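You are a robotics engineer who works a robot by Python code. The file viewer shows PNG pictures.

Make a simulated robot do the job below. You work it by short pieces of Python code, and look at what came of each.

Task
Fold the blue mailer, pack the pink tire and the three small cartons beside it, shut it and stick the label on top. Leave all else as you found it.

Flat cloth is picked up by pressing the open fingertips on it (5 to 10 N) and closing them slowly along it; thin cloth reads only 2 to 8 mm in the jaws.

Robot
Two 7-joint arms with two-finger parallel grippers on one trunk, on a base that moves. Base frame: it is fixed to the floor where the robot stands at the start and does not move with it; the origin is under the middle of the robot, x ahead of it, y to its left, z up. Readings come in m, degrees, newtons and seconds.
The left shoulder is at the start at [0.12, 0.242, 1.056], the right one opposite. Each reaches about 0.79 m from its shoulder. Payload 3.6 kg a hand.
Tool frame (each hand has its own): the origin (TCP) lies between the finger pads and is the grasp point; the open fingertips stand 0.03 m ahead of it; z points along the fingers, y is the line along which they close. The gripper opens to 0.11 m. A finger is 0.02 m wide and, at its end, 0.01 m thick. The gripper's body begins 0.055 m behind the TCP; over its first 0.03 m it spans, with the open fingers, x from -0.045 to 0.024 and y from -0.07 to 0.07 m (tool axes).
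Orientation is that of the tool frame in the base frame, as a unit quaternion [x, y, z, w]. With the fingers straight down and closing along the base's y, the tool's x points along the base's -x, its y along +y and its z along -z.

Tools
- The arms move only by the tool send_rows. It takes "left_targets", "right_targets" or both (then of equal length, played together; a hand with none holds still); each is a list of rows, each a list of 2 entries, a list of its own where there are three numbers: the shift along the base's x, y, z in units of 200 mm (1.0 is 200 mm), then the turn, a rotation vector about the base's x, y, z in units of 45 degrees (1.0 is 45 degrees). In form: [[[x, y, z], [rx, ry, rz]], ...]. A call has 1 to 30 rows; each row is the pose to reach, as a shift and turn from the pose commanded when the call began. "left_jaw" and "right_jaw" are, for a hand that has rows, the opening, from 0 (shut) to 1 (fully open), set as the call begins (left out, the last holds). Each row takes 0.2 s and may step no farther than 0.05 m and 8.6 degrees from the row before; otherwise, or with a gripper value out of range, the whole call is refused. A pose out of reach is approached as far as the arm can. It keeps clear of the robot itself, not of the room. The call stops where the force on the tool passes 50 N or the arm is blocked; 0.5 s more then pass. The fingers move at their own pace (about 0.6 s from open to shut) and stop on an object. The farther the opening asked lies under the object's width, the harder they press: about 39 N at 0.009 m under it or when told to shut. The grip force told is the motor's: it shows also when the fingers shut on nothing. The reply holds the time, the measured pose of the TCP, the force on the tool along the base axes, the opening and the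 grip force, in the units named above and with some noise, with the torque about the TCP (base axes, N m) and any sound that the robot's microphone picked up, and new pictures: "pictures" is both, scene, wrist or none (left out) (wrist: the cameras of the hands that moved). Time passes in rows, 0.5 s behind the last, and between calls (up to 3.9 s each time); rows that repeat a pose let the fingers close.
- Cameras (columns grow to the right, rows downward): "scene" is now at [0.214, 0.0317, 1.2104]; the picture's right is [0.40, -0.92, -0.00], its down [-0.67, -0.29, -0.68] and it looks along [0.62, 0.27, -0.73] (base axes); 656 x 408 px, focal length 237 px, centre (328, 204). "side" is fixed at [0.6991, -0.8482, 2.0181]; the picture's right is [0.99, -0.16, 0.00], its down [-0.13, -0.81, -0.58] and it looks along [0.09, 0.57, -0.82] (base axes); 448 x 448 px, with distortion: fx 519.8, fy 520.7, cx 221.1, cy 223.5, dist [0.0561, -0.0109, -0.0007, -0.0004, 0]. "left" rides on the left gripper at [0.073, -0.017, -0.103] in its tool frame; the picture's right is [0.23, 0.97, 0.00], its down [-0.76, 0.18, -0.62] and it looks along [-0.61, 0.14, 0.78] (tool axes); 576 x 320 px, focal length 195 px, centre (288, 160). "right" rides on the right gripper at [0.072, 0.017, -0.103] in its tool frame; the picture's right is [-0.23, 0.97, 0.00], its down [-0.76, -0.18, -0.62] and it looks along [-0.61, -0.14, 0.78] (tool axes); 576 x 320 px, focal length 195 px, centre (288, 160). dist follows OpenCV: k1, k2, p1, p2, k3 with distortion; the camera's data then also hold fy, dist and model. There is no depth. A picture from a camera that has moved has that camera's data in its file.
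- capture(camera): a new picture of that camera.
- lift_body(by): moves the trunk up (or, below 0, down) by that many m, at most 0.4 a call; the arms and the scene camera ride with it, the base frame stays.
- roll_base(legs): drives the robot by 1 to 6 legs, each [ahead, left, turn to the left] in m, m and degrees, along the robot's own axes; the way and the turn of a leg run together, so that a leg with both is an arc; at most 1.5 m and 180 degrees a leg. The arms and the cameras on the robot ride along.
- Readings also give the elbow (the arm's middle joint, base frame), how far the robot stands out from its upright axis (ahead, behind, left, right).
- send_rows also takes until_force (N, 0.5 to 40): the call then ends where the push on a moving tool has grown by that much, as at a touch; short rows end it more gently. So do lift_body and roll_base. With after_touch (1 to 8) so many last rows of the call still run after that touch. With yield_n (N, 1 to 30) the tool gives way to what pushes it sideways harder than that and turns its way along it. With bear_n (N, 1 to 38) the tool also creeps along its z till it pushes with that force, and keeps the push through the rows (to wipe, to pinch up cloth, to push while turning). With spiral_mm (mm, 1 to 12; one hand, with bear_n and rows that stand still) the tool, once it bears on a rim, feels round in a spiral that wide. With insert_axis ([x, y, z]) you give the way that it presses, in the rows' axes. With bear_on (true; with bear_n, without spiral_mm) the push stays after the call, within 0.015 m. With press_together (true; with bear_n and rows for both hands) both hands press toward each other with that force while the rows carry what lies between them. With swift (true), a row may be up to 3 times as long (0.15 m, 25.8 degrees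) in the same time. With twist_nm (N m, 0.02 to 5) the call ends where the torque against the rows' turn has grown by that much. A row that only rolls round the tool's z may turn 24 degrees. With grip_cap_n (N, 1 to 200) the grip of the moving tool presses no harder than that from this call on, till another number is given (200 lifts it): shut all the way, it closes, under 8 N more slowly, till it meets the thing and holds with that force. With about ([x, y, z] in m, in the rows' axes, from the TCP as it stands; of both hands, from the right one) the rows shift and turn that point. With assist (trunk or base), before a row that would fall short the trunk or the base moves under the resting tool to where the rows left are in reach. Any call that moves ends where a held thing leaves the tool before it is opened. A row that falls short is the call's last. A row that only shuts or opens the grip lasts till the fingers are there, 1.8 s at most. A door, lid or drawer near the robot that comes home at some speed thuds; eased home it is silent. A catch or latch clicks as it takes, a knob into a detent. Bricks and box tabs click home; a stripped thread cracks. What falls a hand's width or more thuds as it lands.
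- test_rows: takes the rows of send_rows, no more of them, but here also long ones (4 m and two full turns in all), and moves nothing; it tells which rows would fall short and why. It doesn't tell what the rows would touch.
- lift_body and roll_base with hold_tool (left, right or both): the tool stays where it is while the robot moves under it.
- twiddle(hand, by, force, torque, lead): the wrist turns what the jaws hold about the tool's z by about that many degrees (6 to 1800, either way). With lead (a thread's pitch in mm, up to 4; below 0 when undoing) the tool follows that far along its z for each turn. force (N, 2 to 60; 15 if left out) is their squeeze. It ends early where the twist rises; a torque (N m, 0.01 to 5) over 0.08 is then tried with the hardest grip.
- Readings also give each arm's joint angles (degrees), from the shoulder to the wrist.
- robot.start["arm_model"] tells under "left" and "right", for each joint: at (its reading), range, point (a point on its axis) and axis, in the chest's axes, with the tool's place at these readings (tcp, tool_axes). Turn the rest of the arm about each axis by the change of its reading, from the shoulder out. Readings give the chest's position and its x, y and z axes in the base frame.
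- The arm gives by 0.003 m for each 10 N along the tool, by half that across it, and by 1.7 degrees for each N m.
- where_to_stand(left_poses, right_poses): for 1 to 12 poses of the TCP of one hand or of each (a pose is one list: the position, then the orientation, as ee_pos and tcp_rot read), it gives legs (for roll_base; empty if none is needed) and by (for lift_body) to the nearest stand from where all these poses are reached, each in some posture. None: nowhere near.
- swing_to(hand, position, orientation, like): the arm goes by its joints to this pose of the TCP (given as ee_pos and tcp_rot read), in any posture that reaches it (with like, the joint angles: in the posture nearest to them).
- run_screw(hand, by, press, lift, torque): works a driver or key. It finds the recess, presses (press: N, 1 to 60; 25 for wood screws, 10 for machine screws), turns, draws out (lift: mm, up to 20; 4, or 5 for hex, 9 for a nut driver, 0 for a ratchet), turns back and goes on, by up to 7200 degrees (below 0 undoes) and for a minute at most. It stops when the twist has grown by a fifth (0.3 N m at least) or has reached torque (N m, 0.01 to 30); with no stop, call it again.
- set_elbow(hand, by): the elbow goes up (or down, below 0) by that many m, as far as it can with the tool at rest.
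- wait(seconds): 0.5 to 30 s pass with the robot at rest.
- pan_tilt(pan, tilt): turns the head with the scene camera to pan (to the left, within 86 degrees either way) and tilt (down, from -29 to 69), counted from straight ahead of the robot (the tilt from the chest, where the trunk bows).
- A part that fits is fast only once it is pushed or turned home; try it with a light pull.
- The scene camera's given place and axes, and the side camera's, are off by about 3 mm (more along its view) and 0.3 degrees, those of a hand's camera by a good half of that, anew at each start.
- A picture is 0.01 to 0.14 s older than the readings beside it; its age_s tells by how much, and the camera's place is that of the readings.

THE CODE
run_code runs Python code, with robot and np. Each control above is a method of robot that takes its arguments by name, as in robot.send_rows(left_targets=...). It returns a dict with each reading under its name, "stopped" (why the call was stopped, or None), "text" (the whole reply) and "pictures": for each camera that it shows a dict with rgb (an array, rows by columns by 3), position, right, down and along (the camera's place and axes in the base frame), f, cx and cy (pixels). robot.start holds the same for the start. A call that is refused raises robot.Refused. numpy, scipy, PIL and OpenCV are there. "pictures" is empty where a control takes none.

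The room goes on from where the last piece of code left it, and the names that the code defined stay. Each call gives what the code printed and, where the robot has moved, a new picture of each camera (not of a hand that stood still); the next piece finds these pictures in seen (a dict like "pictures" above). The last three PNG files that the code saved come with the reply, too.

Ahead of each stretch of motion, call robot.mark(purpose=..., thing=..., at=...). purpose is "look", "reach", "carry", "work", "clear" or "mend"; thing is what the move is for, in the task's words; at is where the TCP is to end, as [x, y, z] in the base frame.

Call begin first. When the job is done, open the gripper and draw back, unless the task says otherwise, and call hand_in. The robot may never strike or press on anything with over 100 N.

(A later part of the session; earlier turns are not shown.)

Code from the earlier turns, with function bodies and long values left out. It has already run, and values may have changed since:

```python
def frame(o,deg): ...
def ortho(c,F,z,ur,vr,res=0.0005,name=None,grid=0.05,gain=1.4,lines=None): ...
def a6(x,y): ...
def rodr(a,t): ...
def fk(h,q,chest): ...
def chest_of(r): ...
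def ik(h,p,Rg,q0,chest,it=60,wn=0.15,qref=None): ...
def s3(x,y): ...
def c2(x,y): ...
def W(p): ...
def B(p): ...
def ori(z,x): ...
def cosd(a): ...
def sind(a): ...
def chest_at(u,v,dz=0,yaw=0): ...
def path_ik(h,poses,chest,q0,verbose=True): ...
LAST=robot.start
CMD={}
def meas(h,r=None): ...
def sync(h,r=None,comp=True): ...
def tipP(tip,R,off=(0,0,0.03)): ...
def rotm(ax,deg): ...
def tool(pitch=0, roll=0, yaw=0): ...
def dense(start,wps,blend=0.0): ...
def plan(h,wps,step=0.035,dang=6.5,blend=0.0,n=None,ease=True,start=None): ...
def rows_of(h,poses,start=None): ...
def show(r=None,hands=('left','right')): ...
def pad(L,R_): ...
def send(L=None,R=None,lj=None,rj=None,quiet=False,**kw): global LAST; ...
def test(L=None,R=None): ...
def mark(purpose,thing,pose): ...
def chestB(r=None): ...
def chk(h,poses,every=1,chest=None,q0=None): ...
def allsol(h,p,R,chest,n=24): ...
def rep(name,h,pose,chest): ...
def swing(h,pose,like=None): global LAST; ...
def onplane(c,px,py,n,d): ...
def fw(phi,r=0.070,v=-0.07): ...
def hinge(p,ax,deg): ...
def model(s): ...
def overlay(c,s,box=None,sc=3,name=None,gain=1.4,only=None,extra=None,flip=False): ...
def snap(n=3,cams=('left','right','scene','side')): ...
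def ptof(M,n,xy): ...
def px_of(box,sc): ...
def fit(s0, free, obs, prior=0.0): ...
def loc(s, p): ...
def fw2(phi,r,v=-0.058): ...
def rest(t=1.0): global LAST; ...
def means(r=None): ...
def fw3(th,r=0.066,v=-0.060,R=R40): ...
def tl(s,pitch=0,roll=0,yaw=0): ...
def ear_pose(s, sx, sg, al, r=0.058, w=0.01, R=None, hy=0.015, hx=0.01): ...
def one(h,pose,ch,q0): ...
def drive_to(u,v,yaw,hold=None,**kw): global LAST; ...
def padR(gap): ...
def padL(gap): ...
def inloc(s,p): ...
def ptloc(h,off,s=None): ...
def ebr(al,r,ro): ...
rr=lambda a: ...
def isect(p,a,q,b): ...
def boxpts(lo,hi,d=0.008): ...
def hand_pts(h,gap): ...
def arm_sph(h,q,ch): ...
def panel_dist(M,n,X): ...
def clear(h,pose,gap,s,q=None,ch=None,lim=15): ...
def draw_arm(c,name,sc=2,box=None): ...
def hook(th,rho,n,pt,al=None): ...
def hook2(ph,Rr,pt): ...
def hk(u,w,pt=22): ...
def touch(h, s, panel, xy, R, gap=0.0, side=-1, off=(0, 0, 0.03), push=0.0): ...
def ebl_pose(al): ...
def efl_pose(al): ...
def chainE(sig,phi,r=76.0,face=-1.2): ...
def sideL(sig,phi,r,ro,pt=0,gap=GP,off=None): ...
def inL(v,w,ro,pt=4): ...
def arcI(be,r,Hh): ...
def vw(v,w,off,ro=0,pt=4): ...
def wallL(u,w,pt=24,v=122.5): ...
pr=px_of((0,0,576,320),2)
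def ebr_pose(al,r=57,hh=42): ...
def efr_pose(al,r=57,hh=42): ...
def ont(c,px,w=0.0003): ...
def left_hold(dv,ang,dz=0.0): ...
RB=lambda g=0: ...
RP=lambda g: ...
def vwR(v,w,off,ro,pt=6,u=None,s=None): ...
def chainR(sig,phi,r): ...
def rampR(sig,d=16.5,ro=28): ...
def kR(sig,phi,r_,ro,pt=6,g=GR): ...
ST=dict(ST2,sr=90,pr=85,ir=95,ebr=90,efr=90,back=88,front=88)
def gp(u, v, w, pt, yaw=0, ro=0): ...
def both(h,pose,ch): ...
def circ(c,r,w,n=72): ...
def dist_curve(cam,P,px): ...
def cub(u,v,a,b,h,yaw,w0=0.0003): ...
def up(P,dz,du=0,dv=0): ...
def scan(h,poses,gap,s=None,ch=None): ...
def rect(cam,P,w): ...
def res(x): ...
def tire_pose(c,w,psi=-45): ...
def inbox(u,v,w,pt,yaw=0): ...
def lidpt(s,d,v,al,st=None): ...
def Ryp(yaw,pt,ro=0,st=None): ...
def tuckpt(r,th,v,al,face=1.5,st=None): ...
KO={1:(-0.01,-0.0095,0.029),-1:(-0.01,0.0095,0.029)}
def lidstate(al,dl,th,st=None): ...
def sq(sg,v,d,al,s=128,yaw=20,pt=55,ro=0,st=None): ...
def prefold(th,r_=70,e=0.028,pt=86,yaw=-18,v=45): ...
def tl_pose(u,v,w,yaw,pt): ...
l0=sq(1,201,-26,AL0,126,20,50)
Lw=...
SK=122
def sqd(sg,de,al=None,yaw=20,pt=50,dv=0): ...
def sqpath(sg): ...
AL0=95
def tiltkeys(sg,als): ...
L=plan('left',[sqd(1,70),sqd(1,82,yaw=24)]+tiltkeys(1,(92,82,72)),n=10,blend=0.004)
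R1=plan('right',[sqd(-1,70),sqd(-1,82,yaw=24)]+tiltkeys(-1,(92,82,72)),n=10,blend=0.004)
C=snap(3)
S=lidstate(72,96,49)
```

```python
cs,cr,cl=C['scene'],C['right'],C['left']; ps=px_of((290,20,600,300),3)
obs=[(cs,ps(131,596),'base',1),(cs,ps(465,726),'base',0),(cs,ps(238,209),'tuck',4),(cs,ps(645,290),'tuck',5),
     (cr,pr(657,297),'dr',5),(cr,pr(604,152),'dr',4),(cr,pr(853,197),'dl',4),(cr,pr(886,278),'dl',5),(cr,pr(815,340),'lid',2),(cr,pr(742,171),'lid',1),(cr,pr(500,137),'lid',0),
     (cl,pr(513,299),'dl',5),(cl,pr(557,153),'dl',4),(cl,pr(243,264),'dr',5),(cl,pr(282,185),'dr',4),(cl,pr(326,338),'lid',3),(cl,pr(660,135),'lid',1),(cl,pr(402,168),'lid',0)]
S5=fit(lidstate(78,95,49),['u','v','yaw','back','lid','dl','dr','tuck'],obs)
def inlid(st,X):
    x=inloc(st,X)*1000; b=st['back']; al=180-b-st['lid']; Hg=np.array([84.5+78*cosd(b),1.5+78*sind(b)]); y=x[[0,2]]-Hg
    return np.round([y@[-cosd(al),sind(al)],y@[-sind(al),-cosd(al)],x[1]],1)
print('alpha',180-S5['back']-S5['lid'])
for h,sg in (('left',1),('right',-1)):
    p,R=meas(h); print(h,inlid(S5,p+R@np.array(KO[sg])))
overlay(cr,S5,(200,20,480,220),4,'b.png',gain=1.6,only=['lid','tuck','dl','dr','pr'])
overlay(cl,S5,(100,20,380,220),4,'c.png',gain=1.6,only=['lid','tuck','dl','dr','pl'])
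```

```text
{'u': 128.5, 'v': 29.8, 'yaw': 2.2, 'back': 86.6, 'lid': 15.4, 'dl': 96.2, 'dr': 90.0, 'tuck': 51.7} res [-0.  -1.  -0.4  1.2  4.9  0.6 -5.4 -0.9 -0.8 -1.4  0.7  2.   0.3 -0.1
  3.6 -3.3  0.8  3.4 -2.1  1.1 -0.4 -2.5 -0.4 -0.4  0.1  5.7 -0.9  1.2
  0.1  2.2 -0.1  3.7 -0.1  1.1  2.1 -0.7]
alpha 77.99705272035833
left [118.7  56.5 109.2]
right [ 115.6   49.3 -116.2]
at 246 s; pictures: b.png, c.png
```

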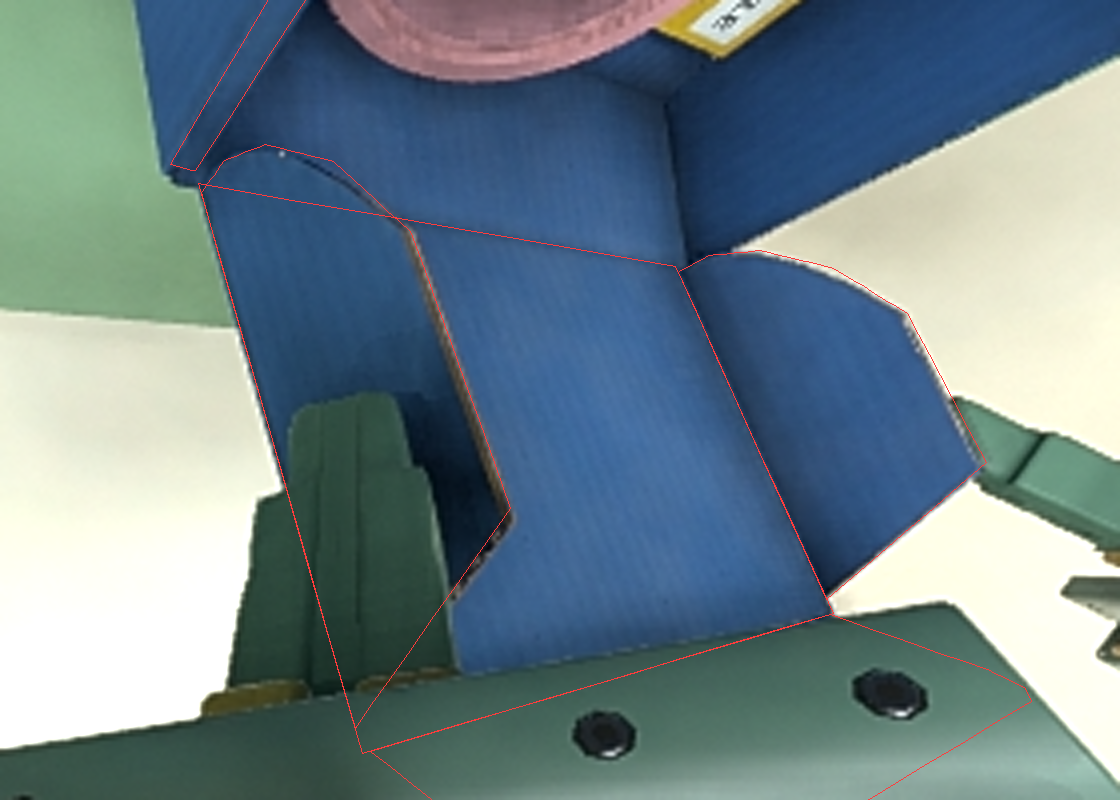

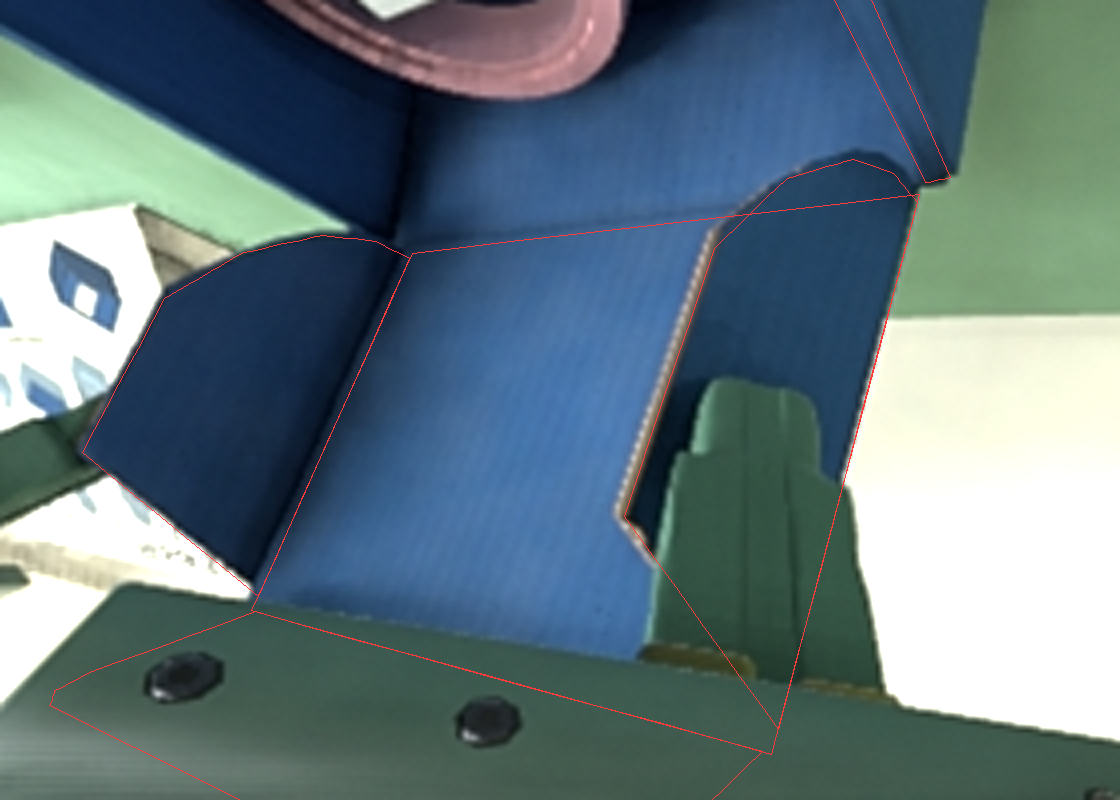

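```python
rest(2.0); means()
C=snap(3,('left','right'))
overlay(C['right'],S5,(200,20,480,220),4,'b.png',gain=1.6,only=['lid','tuck','dl','dr','pr'])
overlay(C['left'],S5,(100,20,380,220),4,'c.png',gain=1.6,only=['lid','tuck','dl','dr','pl'])
print(LAST['text'][:300])
```

```text
left tip [134.3 151.  174.7] z [ 0.6  -0.44 -0.67] x [-0.54  0.39 -0.75] F [-1.03  0.69  1.6 ] M [-0.032 -0.031  0.02 ] gap 0.0 grip 29.9 q [ 93  51 -65 108  96 -69  32] dcmd [0.1 1.3 0.2]
right tip [151.7 -96.4 174. ] z [ 0.54  0.52 -0.67] x [-0.48 -0.46 -0.75] F [ 1.03 -0.69  0.9 ] M [-0.016 -0.015 -0.06 ] gap 0.0 grip 27.8 q [ 130   44 -112  113 -120   45 -146] dcmd [-0.6 -1.6 -0.5]
t 248.1 stopped None ['stops so far: 1, the hardest at 52 N']
{'left_mean force': array([-0.32,  1.53,  1.4 ]), 'right_mean force': array([ 0.88, -1.48,  0.92])}
time: 248.1
left_ee_pos: [0.6764, 0.4383, 0.9747]
left_tcp_rot: [0.126, 0.904, -0.059, 0.405]
left_ft_force: [-1.2, 0.3, 1.6]
left_mean force: [-0.82, 1.33, 1.4]
left_moment: [-0.02, -0.04, 0.02]
left_finger_gap: 0.0
left_gripper_force: 29.9
left_joint angles: [93.2, 51.3, -65.3, 107.9, 95.7, -69.0,
at 248 s; pictures: scene, side, b.png, c.png
```

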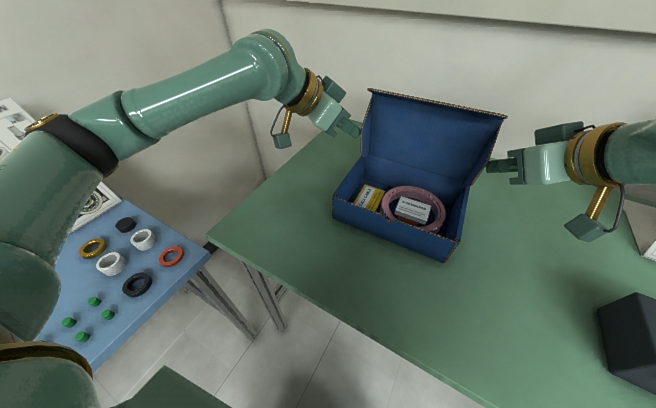

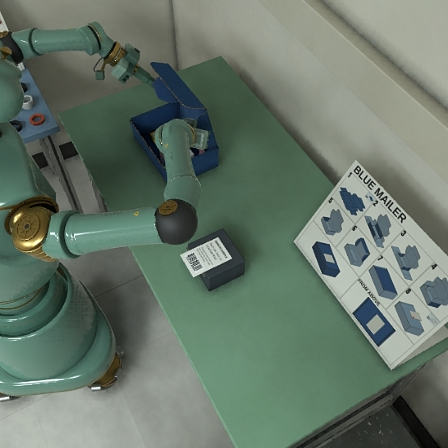

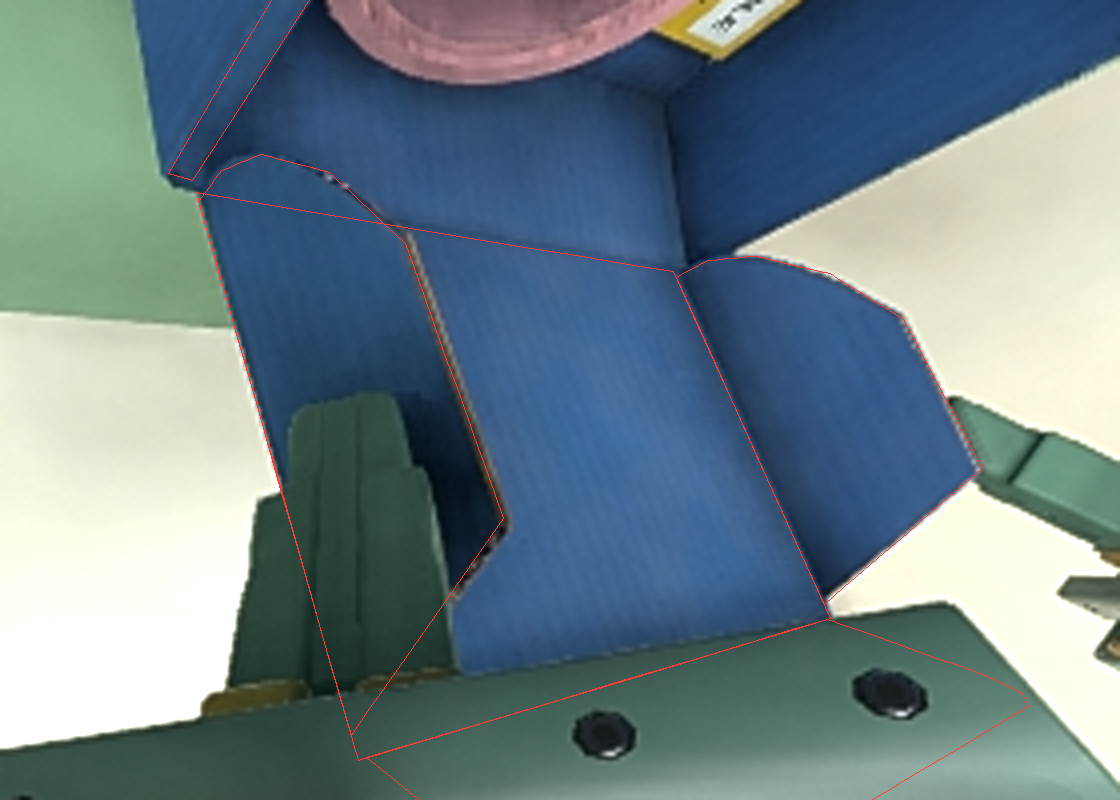

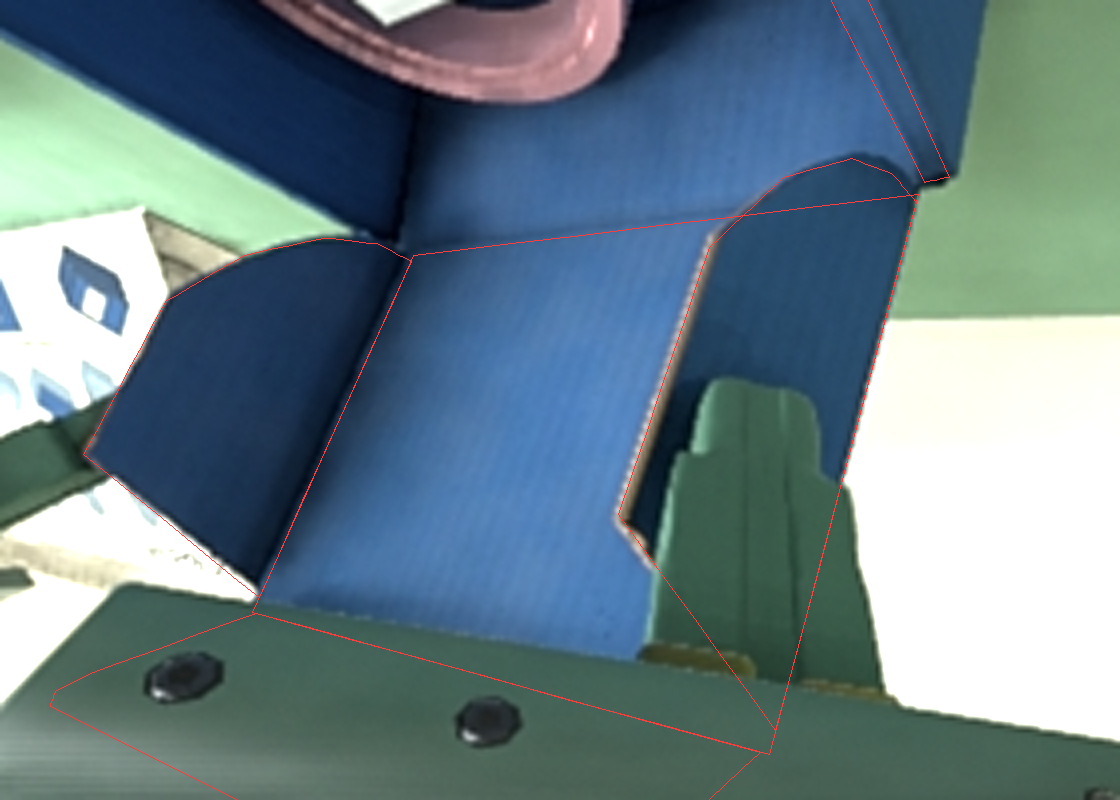

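```python
ST=dict(S5)
def about_hinge(P,da,st,dv=0):
    b=st['back']; Hg=loc(st,[(84.5+78*cosd(b))/1000,0,(1.5+78*sind(b))/1000]); ax=rotm([0,0,1],st['yaw'])@np.array([0,1.,0])
    Q=rotm(ax,-da); return (Hg+Q@(P[0]-Hg)+ax*dv/1000,Q@P[1])
sync('left',comp=False); sync('right',comp=False)
PL0,PR0=CMD['left'],CMD['right']
for da in (11,22,32):
    for h,P,dv in (('left',PL0,-3),('right',PR0,7)):
        X=about_hinge(P,da,ST,dv); print(h,da,np.round(inloc(ST,X[0]+X[1]@np.array(KO[1 if h=='left' else -1]))*1000),one(h,X,chestB(),LAST[h+'_joint angles']),clear(h,X,0,lidstate(78-da,98,51)))
```

```text
left 11 [ -9. 107. 166.] j4:25 {'fing-dl': -1}
right 11 [  -2. -109.  166.] j5:12 {'fing-dr': -1}
left 22 [-23. 107. 145.] j4:18 {'fing-dl': -1}
right 22 [ -17. -109.  147.] j5:2!(43,16) {'fing-dr': -1}
left 32 [-33. 107. 125.] j4:16 {'fing-dl': -1}
right 32 [ -27. -109.  128.] j4:2!(140,47) {'fing-dr': -1}
at 248 s; pictures: none, as the robot has not moved
```

```python
def tiltpose(sg,P,da,dv,frac=1.0,yaw=0,st=None):
    st=st or ST; K=about_hinge((P[0]+P[1]@np.array(KO[sg]),P[1]),da,st,-sg*dv)[0]
    R=rotm([0,0,1],-sg*yaw)@about_hinge(P,da*frac,st)[1]; return tipP(K,R,KO[sg])
for da,fr,yw in ((11,0.6,2),(22,0.4,6),(22,0.5,10),(30,0.3,8)):
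    X=tiltpose(-1,PR0,da,8,fr,yw); print(da,fr,yw,one('right',X,chestB(),LAST['right_joint angles']),clear('right',X,0,lidstate(78-da,98,51)))
L=[tiltpose(1,PL0,a,dv) for a,dv in ((1,0.5),(3.5,1.2),(6.5,2),(9.5,2.6),(11,3))]
R1=[tiltpose(-1,PR0,a,dv,0.6,a/5.5) for a,dv in ((1,2),(3.5,4),(6.5,5.5),(9.5,6.5),(11,7))]
mark('work','tilt the lid with its dust flaps held in',R1[-1])
r=send(L,R1)
C=snap(3)
S=lidstate(67,99,51)
overlay(C['scene'],S,(290,60,560,300),4,'a.png',gain=1.5,only=['lid','tuck','dl','dr','base'])
overlay(C['right'],S,(200,0,520,220),3,'b.png',gain=1.6,only=['lid','tuck','dl','dr','pr'])
overlay(C['left'],S,(60,0,380,220),3,'c.png',gain=1.6,only=['lid','tuck','dl','dr','pl'])
```

```text
11 0.6 2 j4:23 {'fing-dr': -1}
22 0.4 6 j5:18 {'body-tuck': 15, 'fing-dr': -1}
22 0.5 10 j5:20 {'fing-dr': -1}
30 0.3 8 j5:16 {'body-tuck': 11, 'fing-dr': -1}
left tip [116.7 146.1 156.6] z [ 0.72 -0.43 -0.54] x [-0.39  0.4  -0.83] F [ 0.13  0.06 -1.5 ] M [-0.009  0.003 -0.02 ] gap 0.0 grip 30.0 q [ 84  56 -64 119  75 -58  35] dcmd [-1.  -1.3 -1.3]
right tip [133.1 -88.8 157. ] z [ 0.59  0.54 -0.6 ] x [-0.38 -0.47 -0.8 ] F [-0.5 -1.1  0.8] M [ 0.009 -0.003  0.   ] gap 0.0 grip 27.6 q [ 127   46 -112  121 -140   46 -135] dcmd [-1.4  1.3 -1.5]
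t 249.6 stopped None ["left joints allow a turn about the tool's z of: [210.0, -140.0]", "right joints allow a turn about the tool's z of: [360.0, -90.0]", 'stops so far: 1, the hardest at 52 N']
at 250 s; pictures: scene, right, left, side, a.png, b.png, c.png
```

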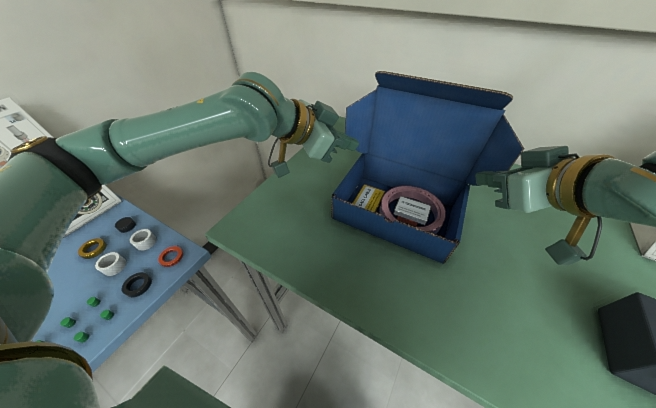

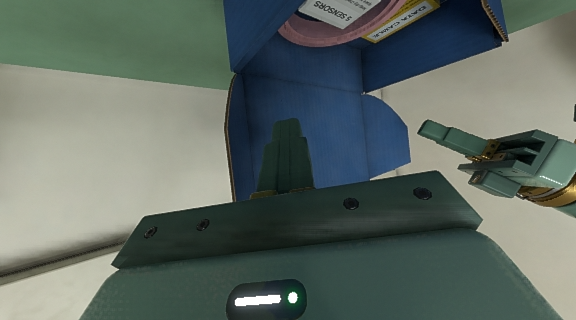

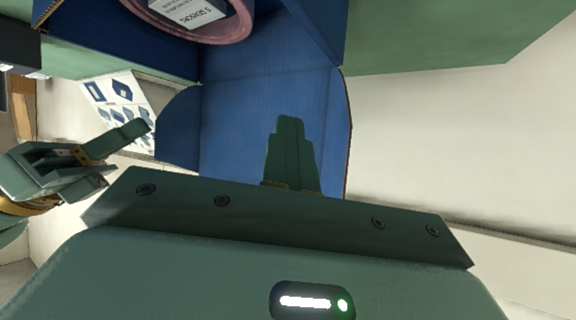

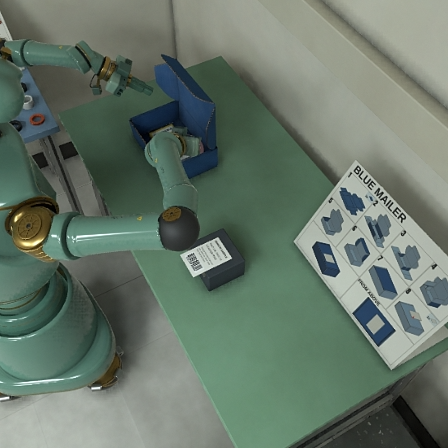

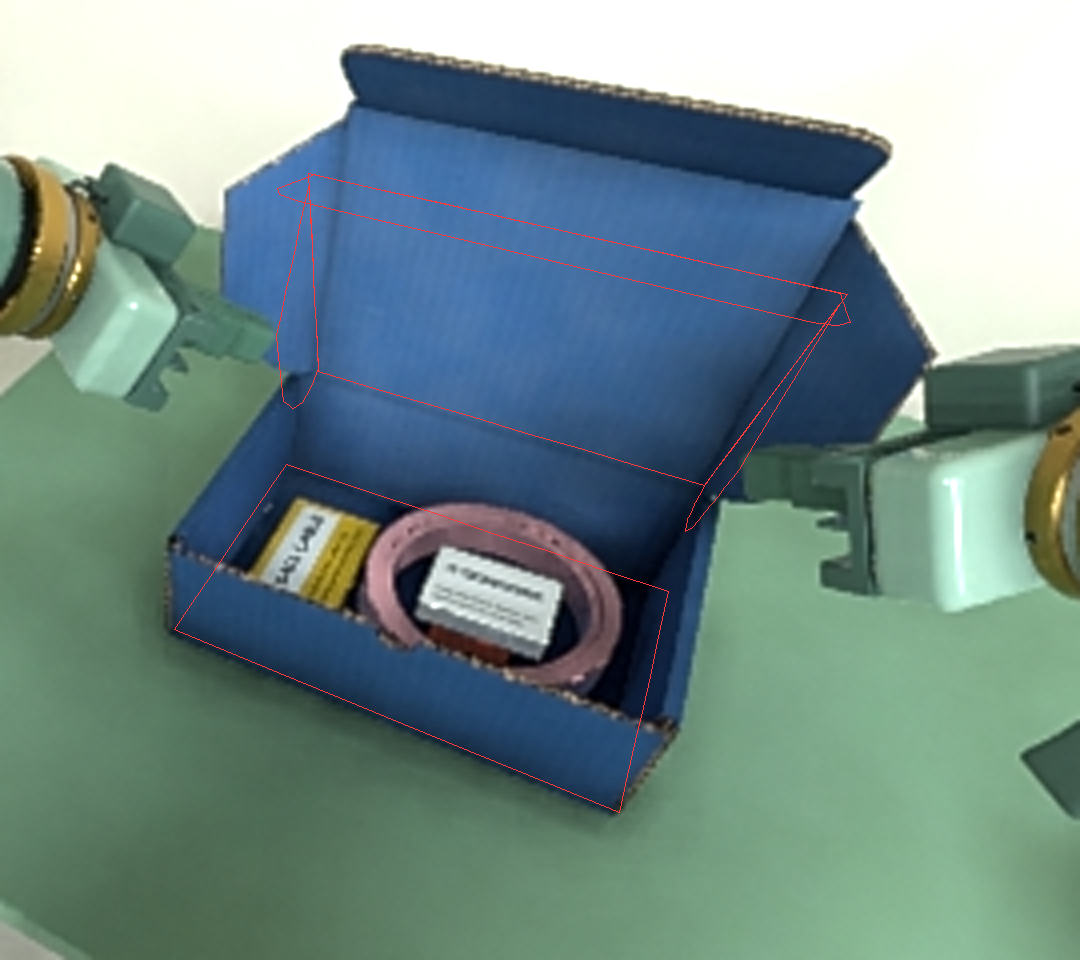

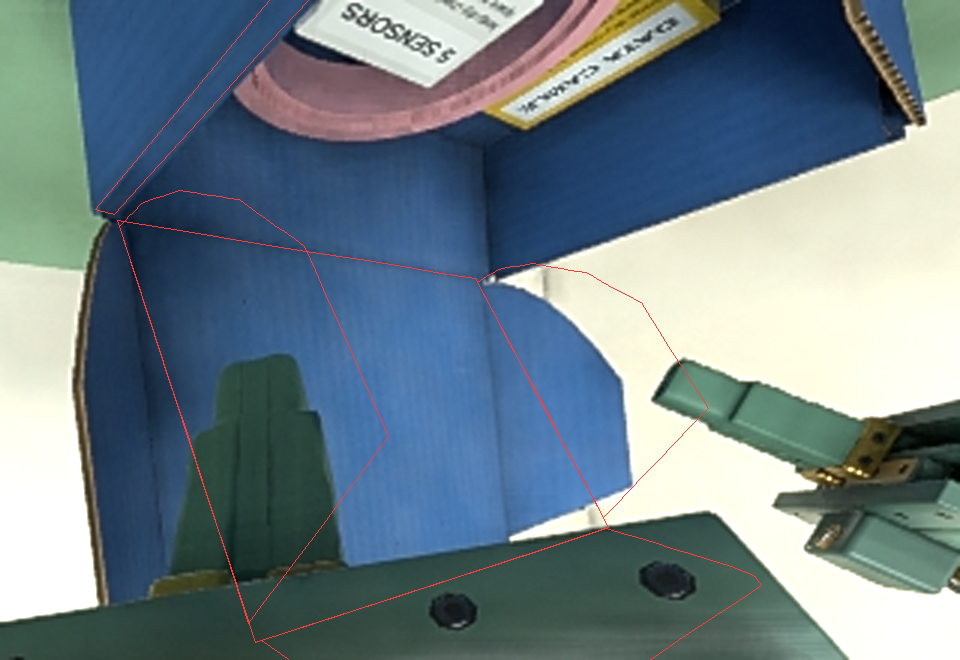

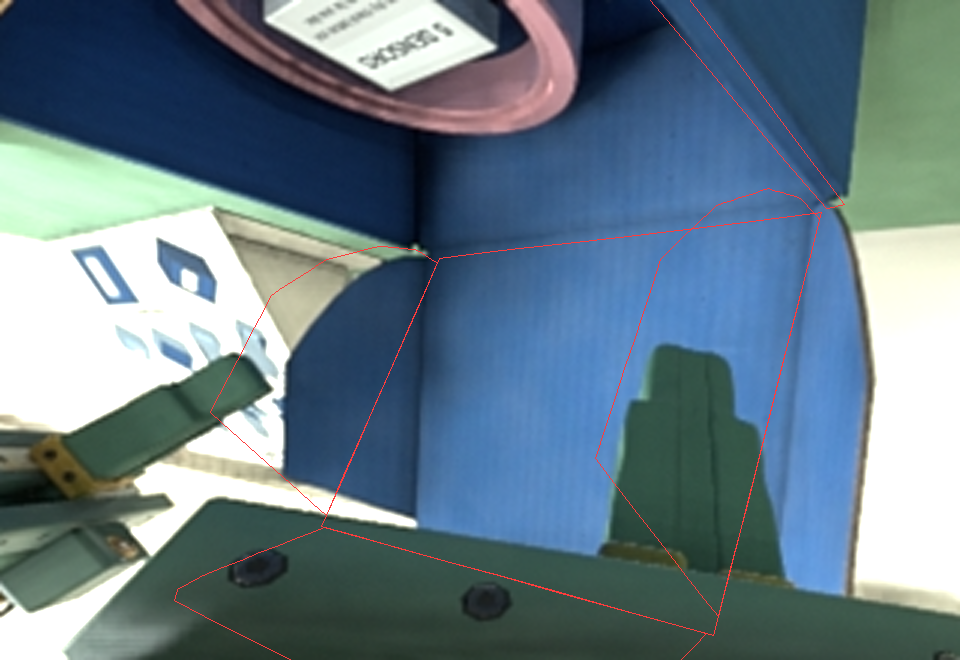

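```python
cs,cr,cl=C['scene'],C['right'],C['left']; ps=px_of((290,60,560,300),4); pr3=px_of((200,0,520,220),3); pl3=px_of((60,0,380,220),3)
obs=[(cs,ps(168,628),'base',1),(cs,ps(620,812),'base',0),(cs,ps(226,190),'dl',5),(cs,ps(935,355),'dr',5),(cs,ps(858,202),'lid',3),(cs,ps(352,100),'lid',2),
     (cs,ps(500,62),'tuck',4,5),(cs,ps(800,116),'tuck',4,5),(cs,ps(676,724),'front',6),(cs,ps(168,548),'front',2),
     (cr,pr3(76,390),'dr',4),(cr,pr3(621,381),'dl',4),(cr,pr3(632,485),'dl',5),(cr,pr3(510,540),'dl',6),(cr,pr3(483,280),'lid',1),
     (cl,pl3(873,383),'dl',4),(cl,pl3(290,352),'dr',4),(cl,pl3(416,525),'dr',6),(cl,pl3(822,208),'lid',1)]
S6=fit(lidstate(90,48,51),['u','v','yaw','back','front','lid','dl','dr','tuck'],obs)
print('alpha',180-S6['back']-S6['lid'])
overlay(cs,S6,(290,60,560,300),4,'a.png',gain=1.5,only=['lid','tuck','dl','dr','base','front'])
```

```text
{'u': 128.0, 'v': 30.9, 'yaw': 2.3, 'back': 88.1, 'front': 86.2, 'lid': 3.2, 'dl': 54.8, 'dr': 51.1, 'tuck': 47.9} res [ 1.1  0.4 -0.7  0.   0.7  1.1  1.2  1.4  1.8 -0.1  0.3  0.4 -0.3  0.2
 -0.9  1.6  1.6 -1.3  0.4 -0.3  1.4  0.   1.5 -1.  -0.  -1.1 -1.  -0.8
  0.4  4.2  0.7  7.1  2.7  0.9  0.1  0.8]
alpha 88.71192828428867
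at 250 s; pictures: a.png
```

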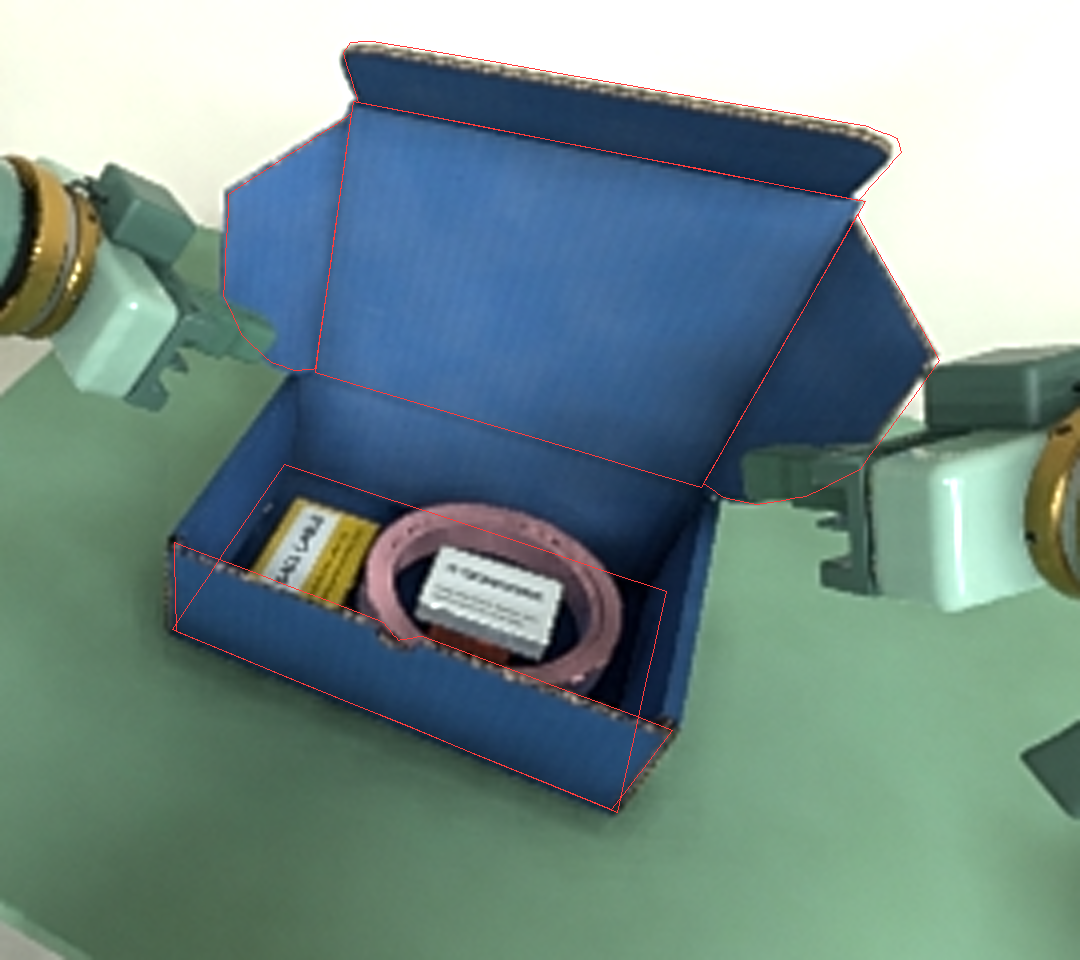

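```python
ST=dict(S6); AL0=88.7
DK=17; SK=134
def sq2(sg,de,al,yaw,pt,ro=0,dn=0.0,dk=None,sk=None,st=None):
    dk=dk or DK; v=114.5+dk*cosd(de)+(1.5+dn)*sind(de); d=dk*sind(de)-(1.5+dn)*cosd(de)
    return sq(sg,v,d,al,sk or SK,yaw,pt,ro,st)
for h,sg in (('right',-1),('left',1)):
  for de,al,yaw,pt,ro in ((53,88.7,42,45,0),(53,88.7,42,38,0),(53,88.7,38,38,10),(53,88.7,35,35,15),(94,88,42,42,0),(94,88,40,36,8),(94,75,44,46,0),(94,75,44,42,5),(94,60,47,50,0),(94,60,47,48,4),(94,45,50,52,0),(94,28,50,52,0),(94,28,48,50,0)):
    P=sq2(sg,de,al,yaw,pt,ro); S=lidstate(al,de,48); M=model(S); X=hand_pts(h,0)['fing']@P[1].T+P[0]
    print(h,(de,al,yaw,pt,ro),one(h,P,chestB(),LAST[h+'_joint angles']),clear(h,P,0,S,lim=20))
```

```text
right (53, 88.7, 42, 45, 0) j7:2 {'fing-dr': -1}
right (53, 88.7, 42, 38, 0) j7:2!(0,7) {'body-tuck': 16, 'fing-dr': -1}
right (53, 88.7, 38, 38, 10) j7:3 {'fing-dr': -1}
right (53, 88.7, 35, 35, 15) j7:5 {'fing-dr': -1}
right (94, 88, 42, 42, 0) j7:2!(0,0) {'body-tuck': 16, 'fing-dr': -1}
right (94, 88, 40, 36, 8) j7:2!(0,2) {'body-tuck': 18, 'fing-dr': -1}
right (94, 75, 44, 46, 0) j7:9 {'body-tuck': 18, 'fing-dr': -1}
right (94, 75, 44, 42, 5) j7:6 {'body-tuck': 20, 'fing-dr': -1}
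right (94, 60, 47, 50, 0) j7:18 {'fing-dr': -1}
right (94, 60, 47, 48, 4) j7:17 {'fing-dr': -1}
right (94, 45, 50, 52, 0) j7:23 {'fing-dr': -1}
right (94, 28, 50, 52, 0) j4:19 {'fing-dr': -1}
right (94, 28, 48, 50, 0) j4:19 {'fing-dr': -1}
left (53, 88.7, 42, 45, 0) j5:58 {'fing-dl': -1}
left (53, 88.7, 42, 38, 0) j5:54 {'body-tuck': 16, 'fing-dl': -1}
left (53, 88.7, 38, 38, 10) j5:55 {'fing-dl': -1}
left (53, 88.7, 35, 35, 15) j5:54 {'fing-dl': -1}
left (94, 88, 42, 42, 0) j5:57 {'body-tuck': 16, 'fing-dl': -1}
left (94, 88, 40, 36, 8) j5:53 {'body-tuck': 18, 'fing-dl': -1}
left (94, 75, 44, 46, 0) j4:49 {'body-tuck': 18, 'fing-dl': -1}
left (94, 75, 44, 42, 5) j4:51 {'body-tuck': 20, 'fing-dl': -1}
left (94, 60, 47, 50, 0) j4:40 {'fing-dl': -1}
left (94, 60, 47, 48, 4) j4:41 {'fing-dl': -1}
left (94, 45, 50, 52, 0) j4:35 {'fing-dl': -1}
left (94, 28, 50, 52, 0) j4:30 {'fing-dl': -1}
left (94, 28, 48, 50, 0) j4:29 {'fing-dl': -1}
at 250 s; pictures: none, as the robot has not moved
```

```python
sync('left',comp=False); sync('right',comp=False)
def back_path(sg):
    pre=sq2(sg,53,AL0,35,48,dn=13)
    def kp(u,v,w,yaw,pt): return tipP(loc(ST,[u/1000,sg*v/1000,w/1000]),Ryp(-sg*yaw,pt),KO[sg])
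    return [kp(-2,165,185,38,52),kp(30,186,208,35,49),kp(78,160,213,35,48),pre]
L=plan('left',back_path(1),step=0.03,blend=0.02); R1=plan('right',back_path(-1),n=len(L),blend=0.02)
print(len(L)); scan('left',L,0.0); scan('right',R1,0.0)
for de,al,yaw,pt in ((94,88,35,48),(94,81,38,50),(94,75,41,51),(94,68,44,53),(94,60,46,54),(94,45,50,54),(94,28,50,52)):
    P=sq2(-1,de,al,yaw,pt); print(al,one('right',P,chestB(),LAST['right_joint angles']),clear('right',P,0,lidstate(al,de,48),lim=20))
```

```text
8
left 7 [202 182 206] j4:55 0.0 {}
right 7 [ 214 -113  206] j7:16 0.0 {}
88 j7:22 {'body-tuck': 18, 'fing-dr': -1}
81 j7:24 {'body-tuck': 17, 'fing-dr': -1}
75 j7:23 {'body-tuck': 19, 'fing-dr': -1}
68 j7:24 {'fing-dr': -1}
60 j7:26 {'fing-dr': -1}
45 j4:23 {'fing-dr': -1}
28 j4:19 {'fing-dr': -1}
at 250 s; pictures: none, as the robot has not moved
```

```python
mark('mend','the lid\'s dust flaps, which slipped off the fingertips',R1[-1])
r=send(L,R1)
C=snap(3)
def kx(h,sg):
    p,R=meas(h); return p+R@np.array(KO[sg])
print(inlid(ST,kx('left',1)),inlid(ST,kx('right',-1)))
overlay(C['right'],ST,(200,0,576,220),3,'b.png',gain=1.6,only=['lid','tuck','dl','dr','pr'])
overlay(C['left'],ST,(0,0,380,220),3,'c.png',gain=1.6,only=['lid','tuck','dl','dr','pl'])
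```

```text
left tip [204.4 182.2 206.9] z [ 0.63 -0.4  -0.67] x [-0.56  0.36 -0.75] F [-0.54 -0.02 -0.1 ] M [0.013 0.006 0.01 ] gap 0.0 grip 30.7 q [ 99  43 -64  88 101 -73  23] dcmd [2.4 0.6 1.3]
right tip [ 215.9 -112.8  205.7] z [ 0.6   0.45 -0.67] x [-0.53 -0.41 -0.75] F [-1.03 -0.8   0.1 ] M [-0.041  0.004  0.02 ] gap 0.0 grip 28.2 q [ 132   40 -112  100 -112   47 -153] dcmd [2.2 0.5 0.1]
t 251.9 stopped None ["left joints allow a turn about the tool's z of: [190.0, -150.0]", "right joints allow a turn about the tool's z of: [360.0, -20.0]", 'stops so far: 1, the hardest at 52 N']
[135.4   2.3 136.9] [ 134.1    2.6 -135.9]
at 252 s; pictures: scene, right, left, side, b.png, c.png
```

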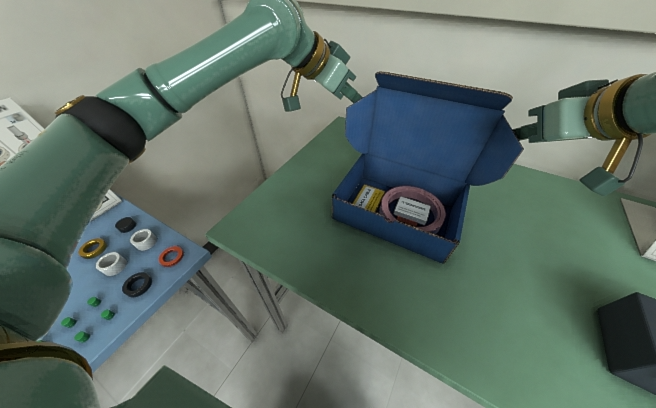

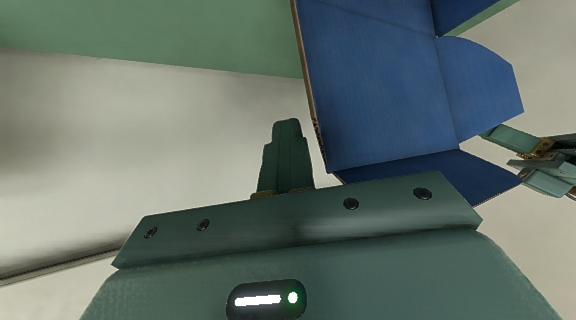

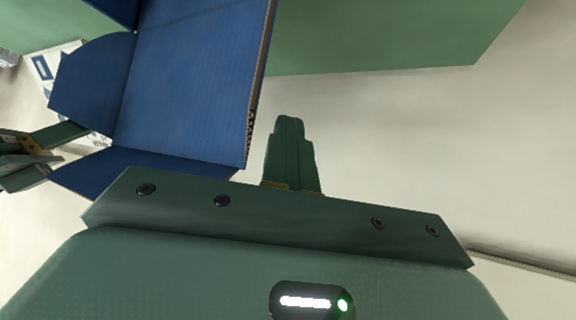

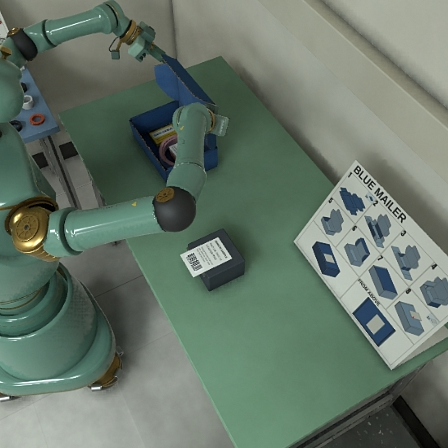

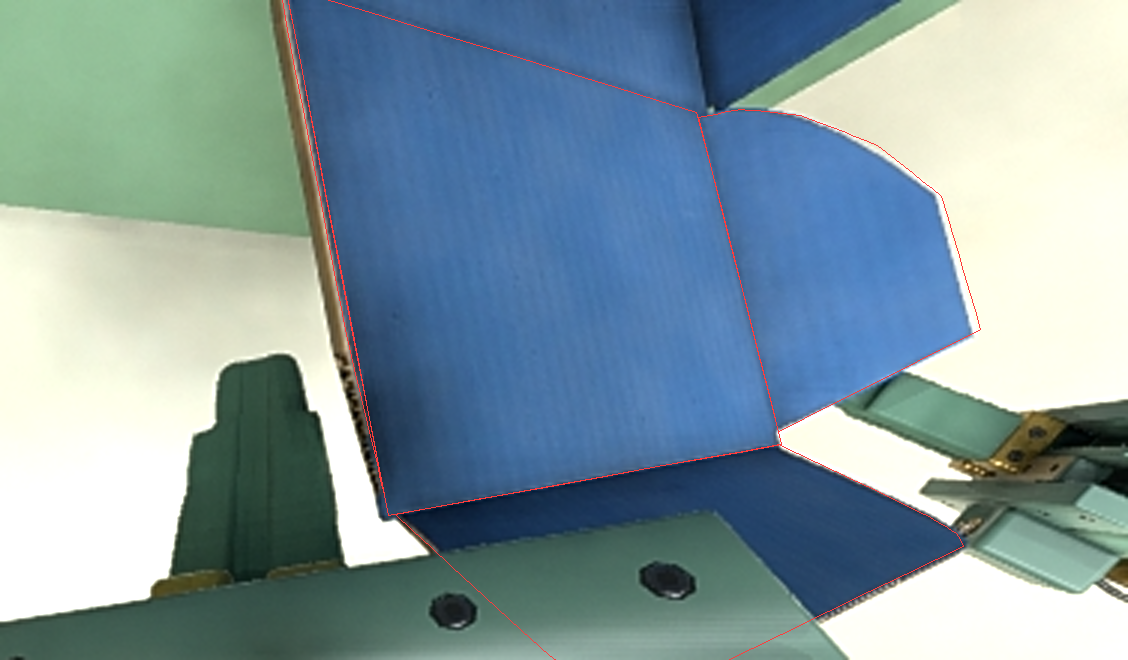

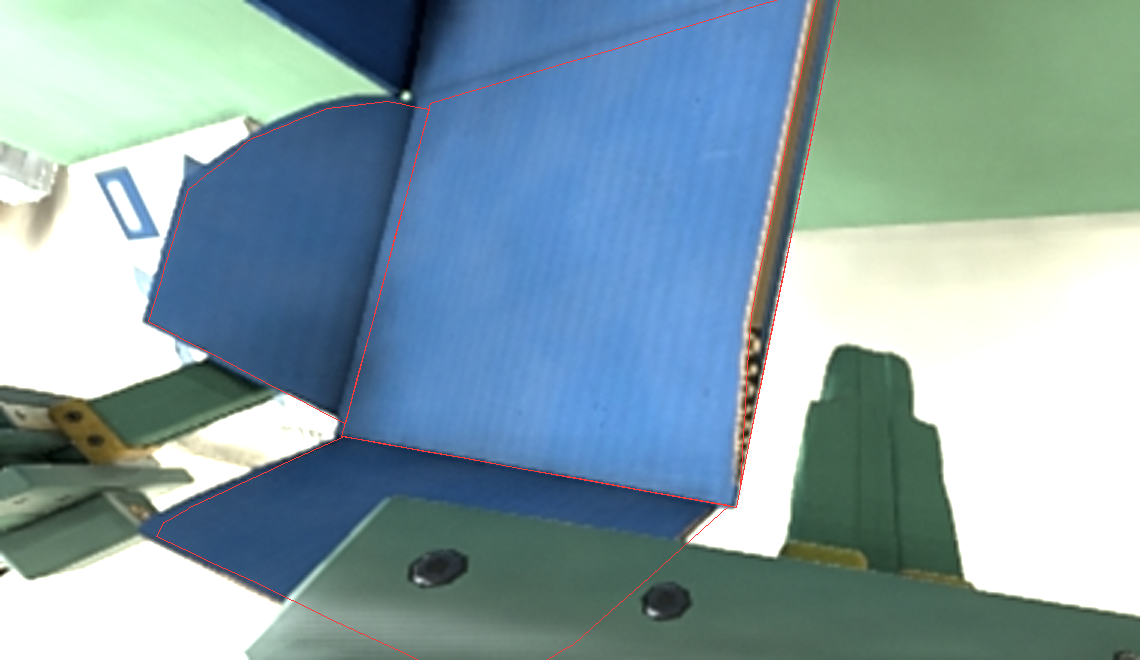

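```python
sync('left',comp=False); sync('right',comp=False)
keys=[(53,AL0,35,48,5),(56,AL0,35,48,0),(66,AL0,35,48,0),(76,AL0,35,48,0),(84,88,35,48,0),(88,85,36.5,49,0),(91,81,38,50,0),(92.5,76.5,40,51,0),(93.5,73,42,51.5,0)]
L=[sq2(1,de,al,yw,pt,dn=dn) for de,al,yw,pt,dn in keys]; R1=[sq2(-1,de,al,yw,pt,dn=dn) for de,al,yw,pt,dn in keys]
mark('work','tilt the lid with its dust flaps held in',R1[-1])
r=send(L+[L[-1]],R1+[R1[-1]]); means()
C=snap(3)
S=lidstate(73,93,48)
print(inlid(S,kx('left',1)),inlid(S,kx('right',-1)))
overlay(C['scene'],S,(290,60,560,300),4,'a.png',gain=1.5,only=['lid','tuck','dl','dr','base','front'])
overlay(C['right'],S,(200,0,520,220),4,'b.png',gain=1.6,only=['lid','tuck','dl','dr','pr'])
overlay(C['left'],S,(60,0,380,220),4,'c.png',gain=1.6,only=['lid','tuck','dl','dr','pl'])
```

```text
left tip [155.1 160.2 196. ] z [ 0.61 -0.5  -0.62] x [-0.48  0.4  -0.79] F [-0.44  4.09  3.9 ] M [-0.036 -0.04   0.02 ] gap 0.0 grip 30.6 q [ 92  50 -62 101 101 -67  20] dcmd [-1.9  2.3  1.5]
right tip [165.5 -95.  196.4] z [ 0.56  0.55 -0.62] x [-0.45 -0.43 -0.79] F [ 0.91 -4.58  1.7 ] M [ 0.011 -0.089 -0.09 ] gap 0.0 grip 27.9 q [ 131   45 -112  111 -120   42 -146] dcmd [-1.6 -1.8  1.8]
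t 254.1 stopped None ["left joints allow a turn about the tool's z of: [190.0, -150.0]", "right joints allow a turn about the tool's z of: [360.0, -60.0]", 'stops so far: 1, the hardest at 52 N']
{}
[136.   18.2 117.3] [ 136.4   17.9 -116.7]
at 254 s; pictures: scene, right, left, side, a.png, b.png, c.png
```

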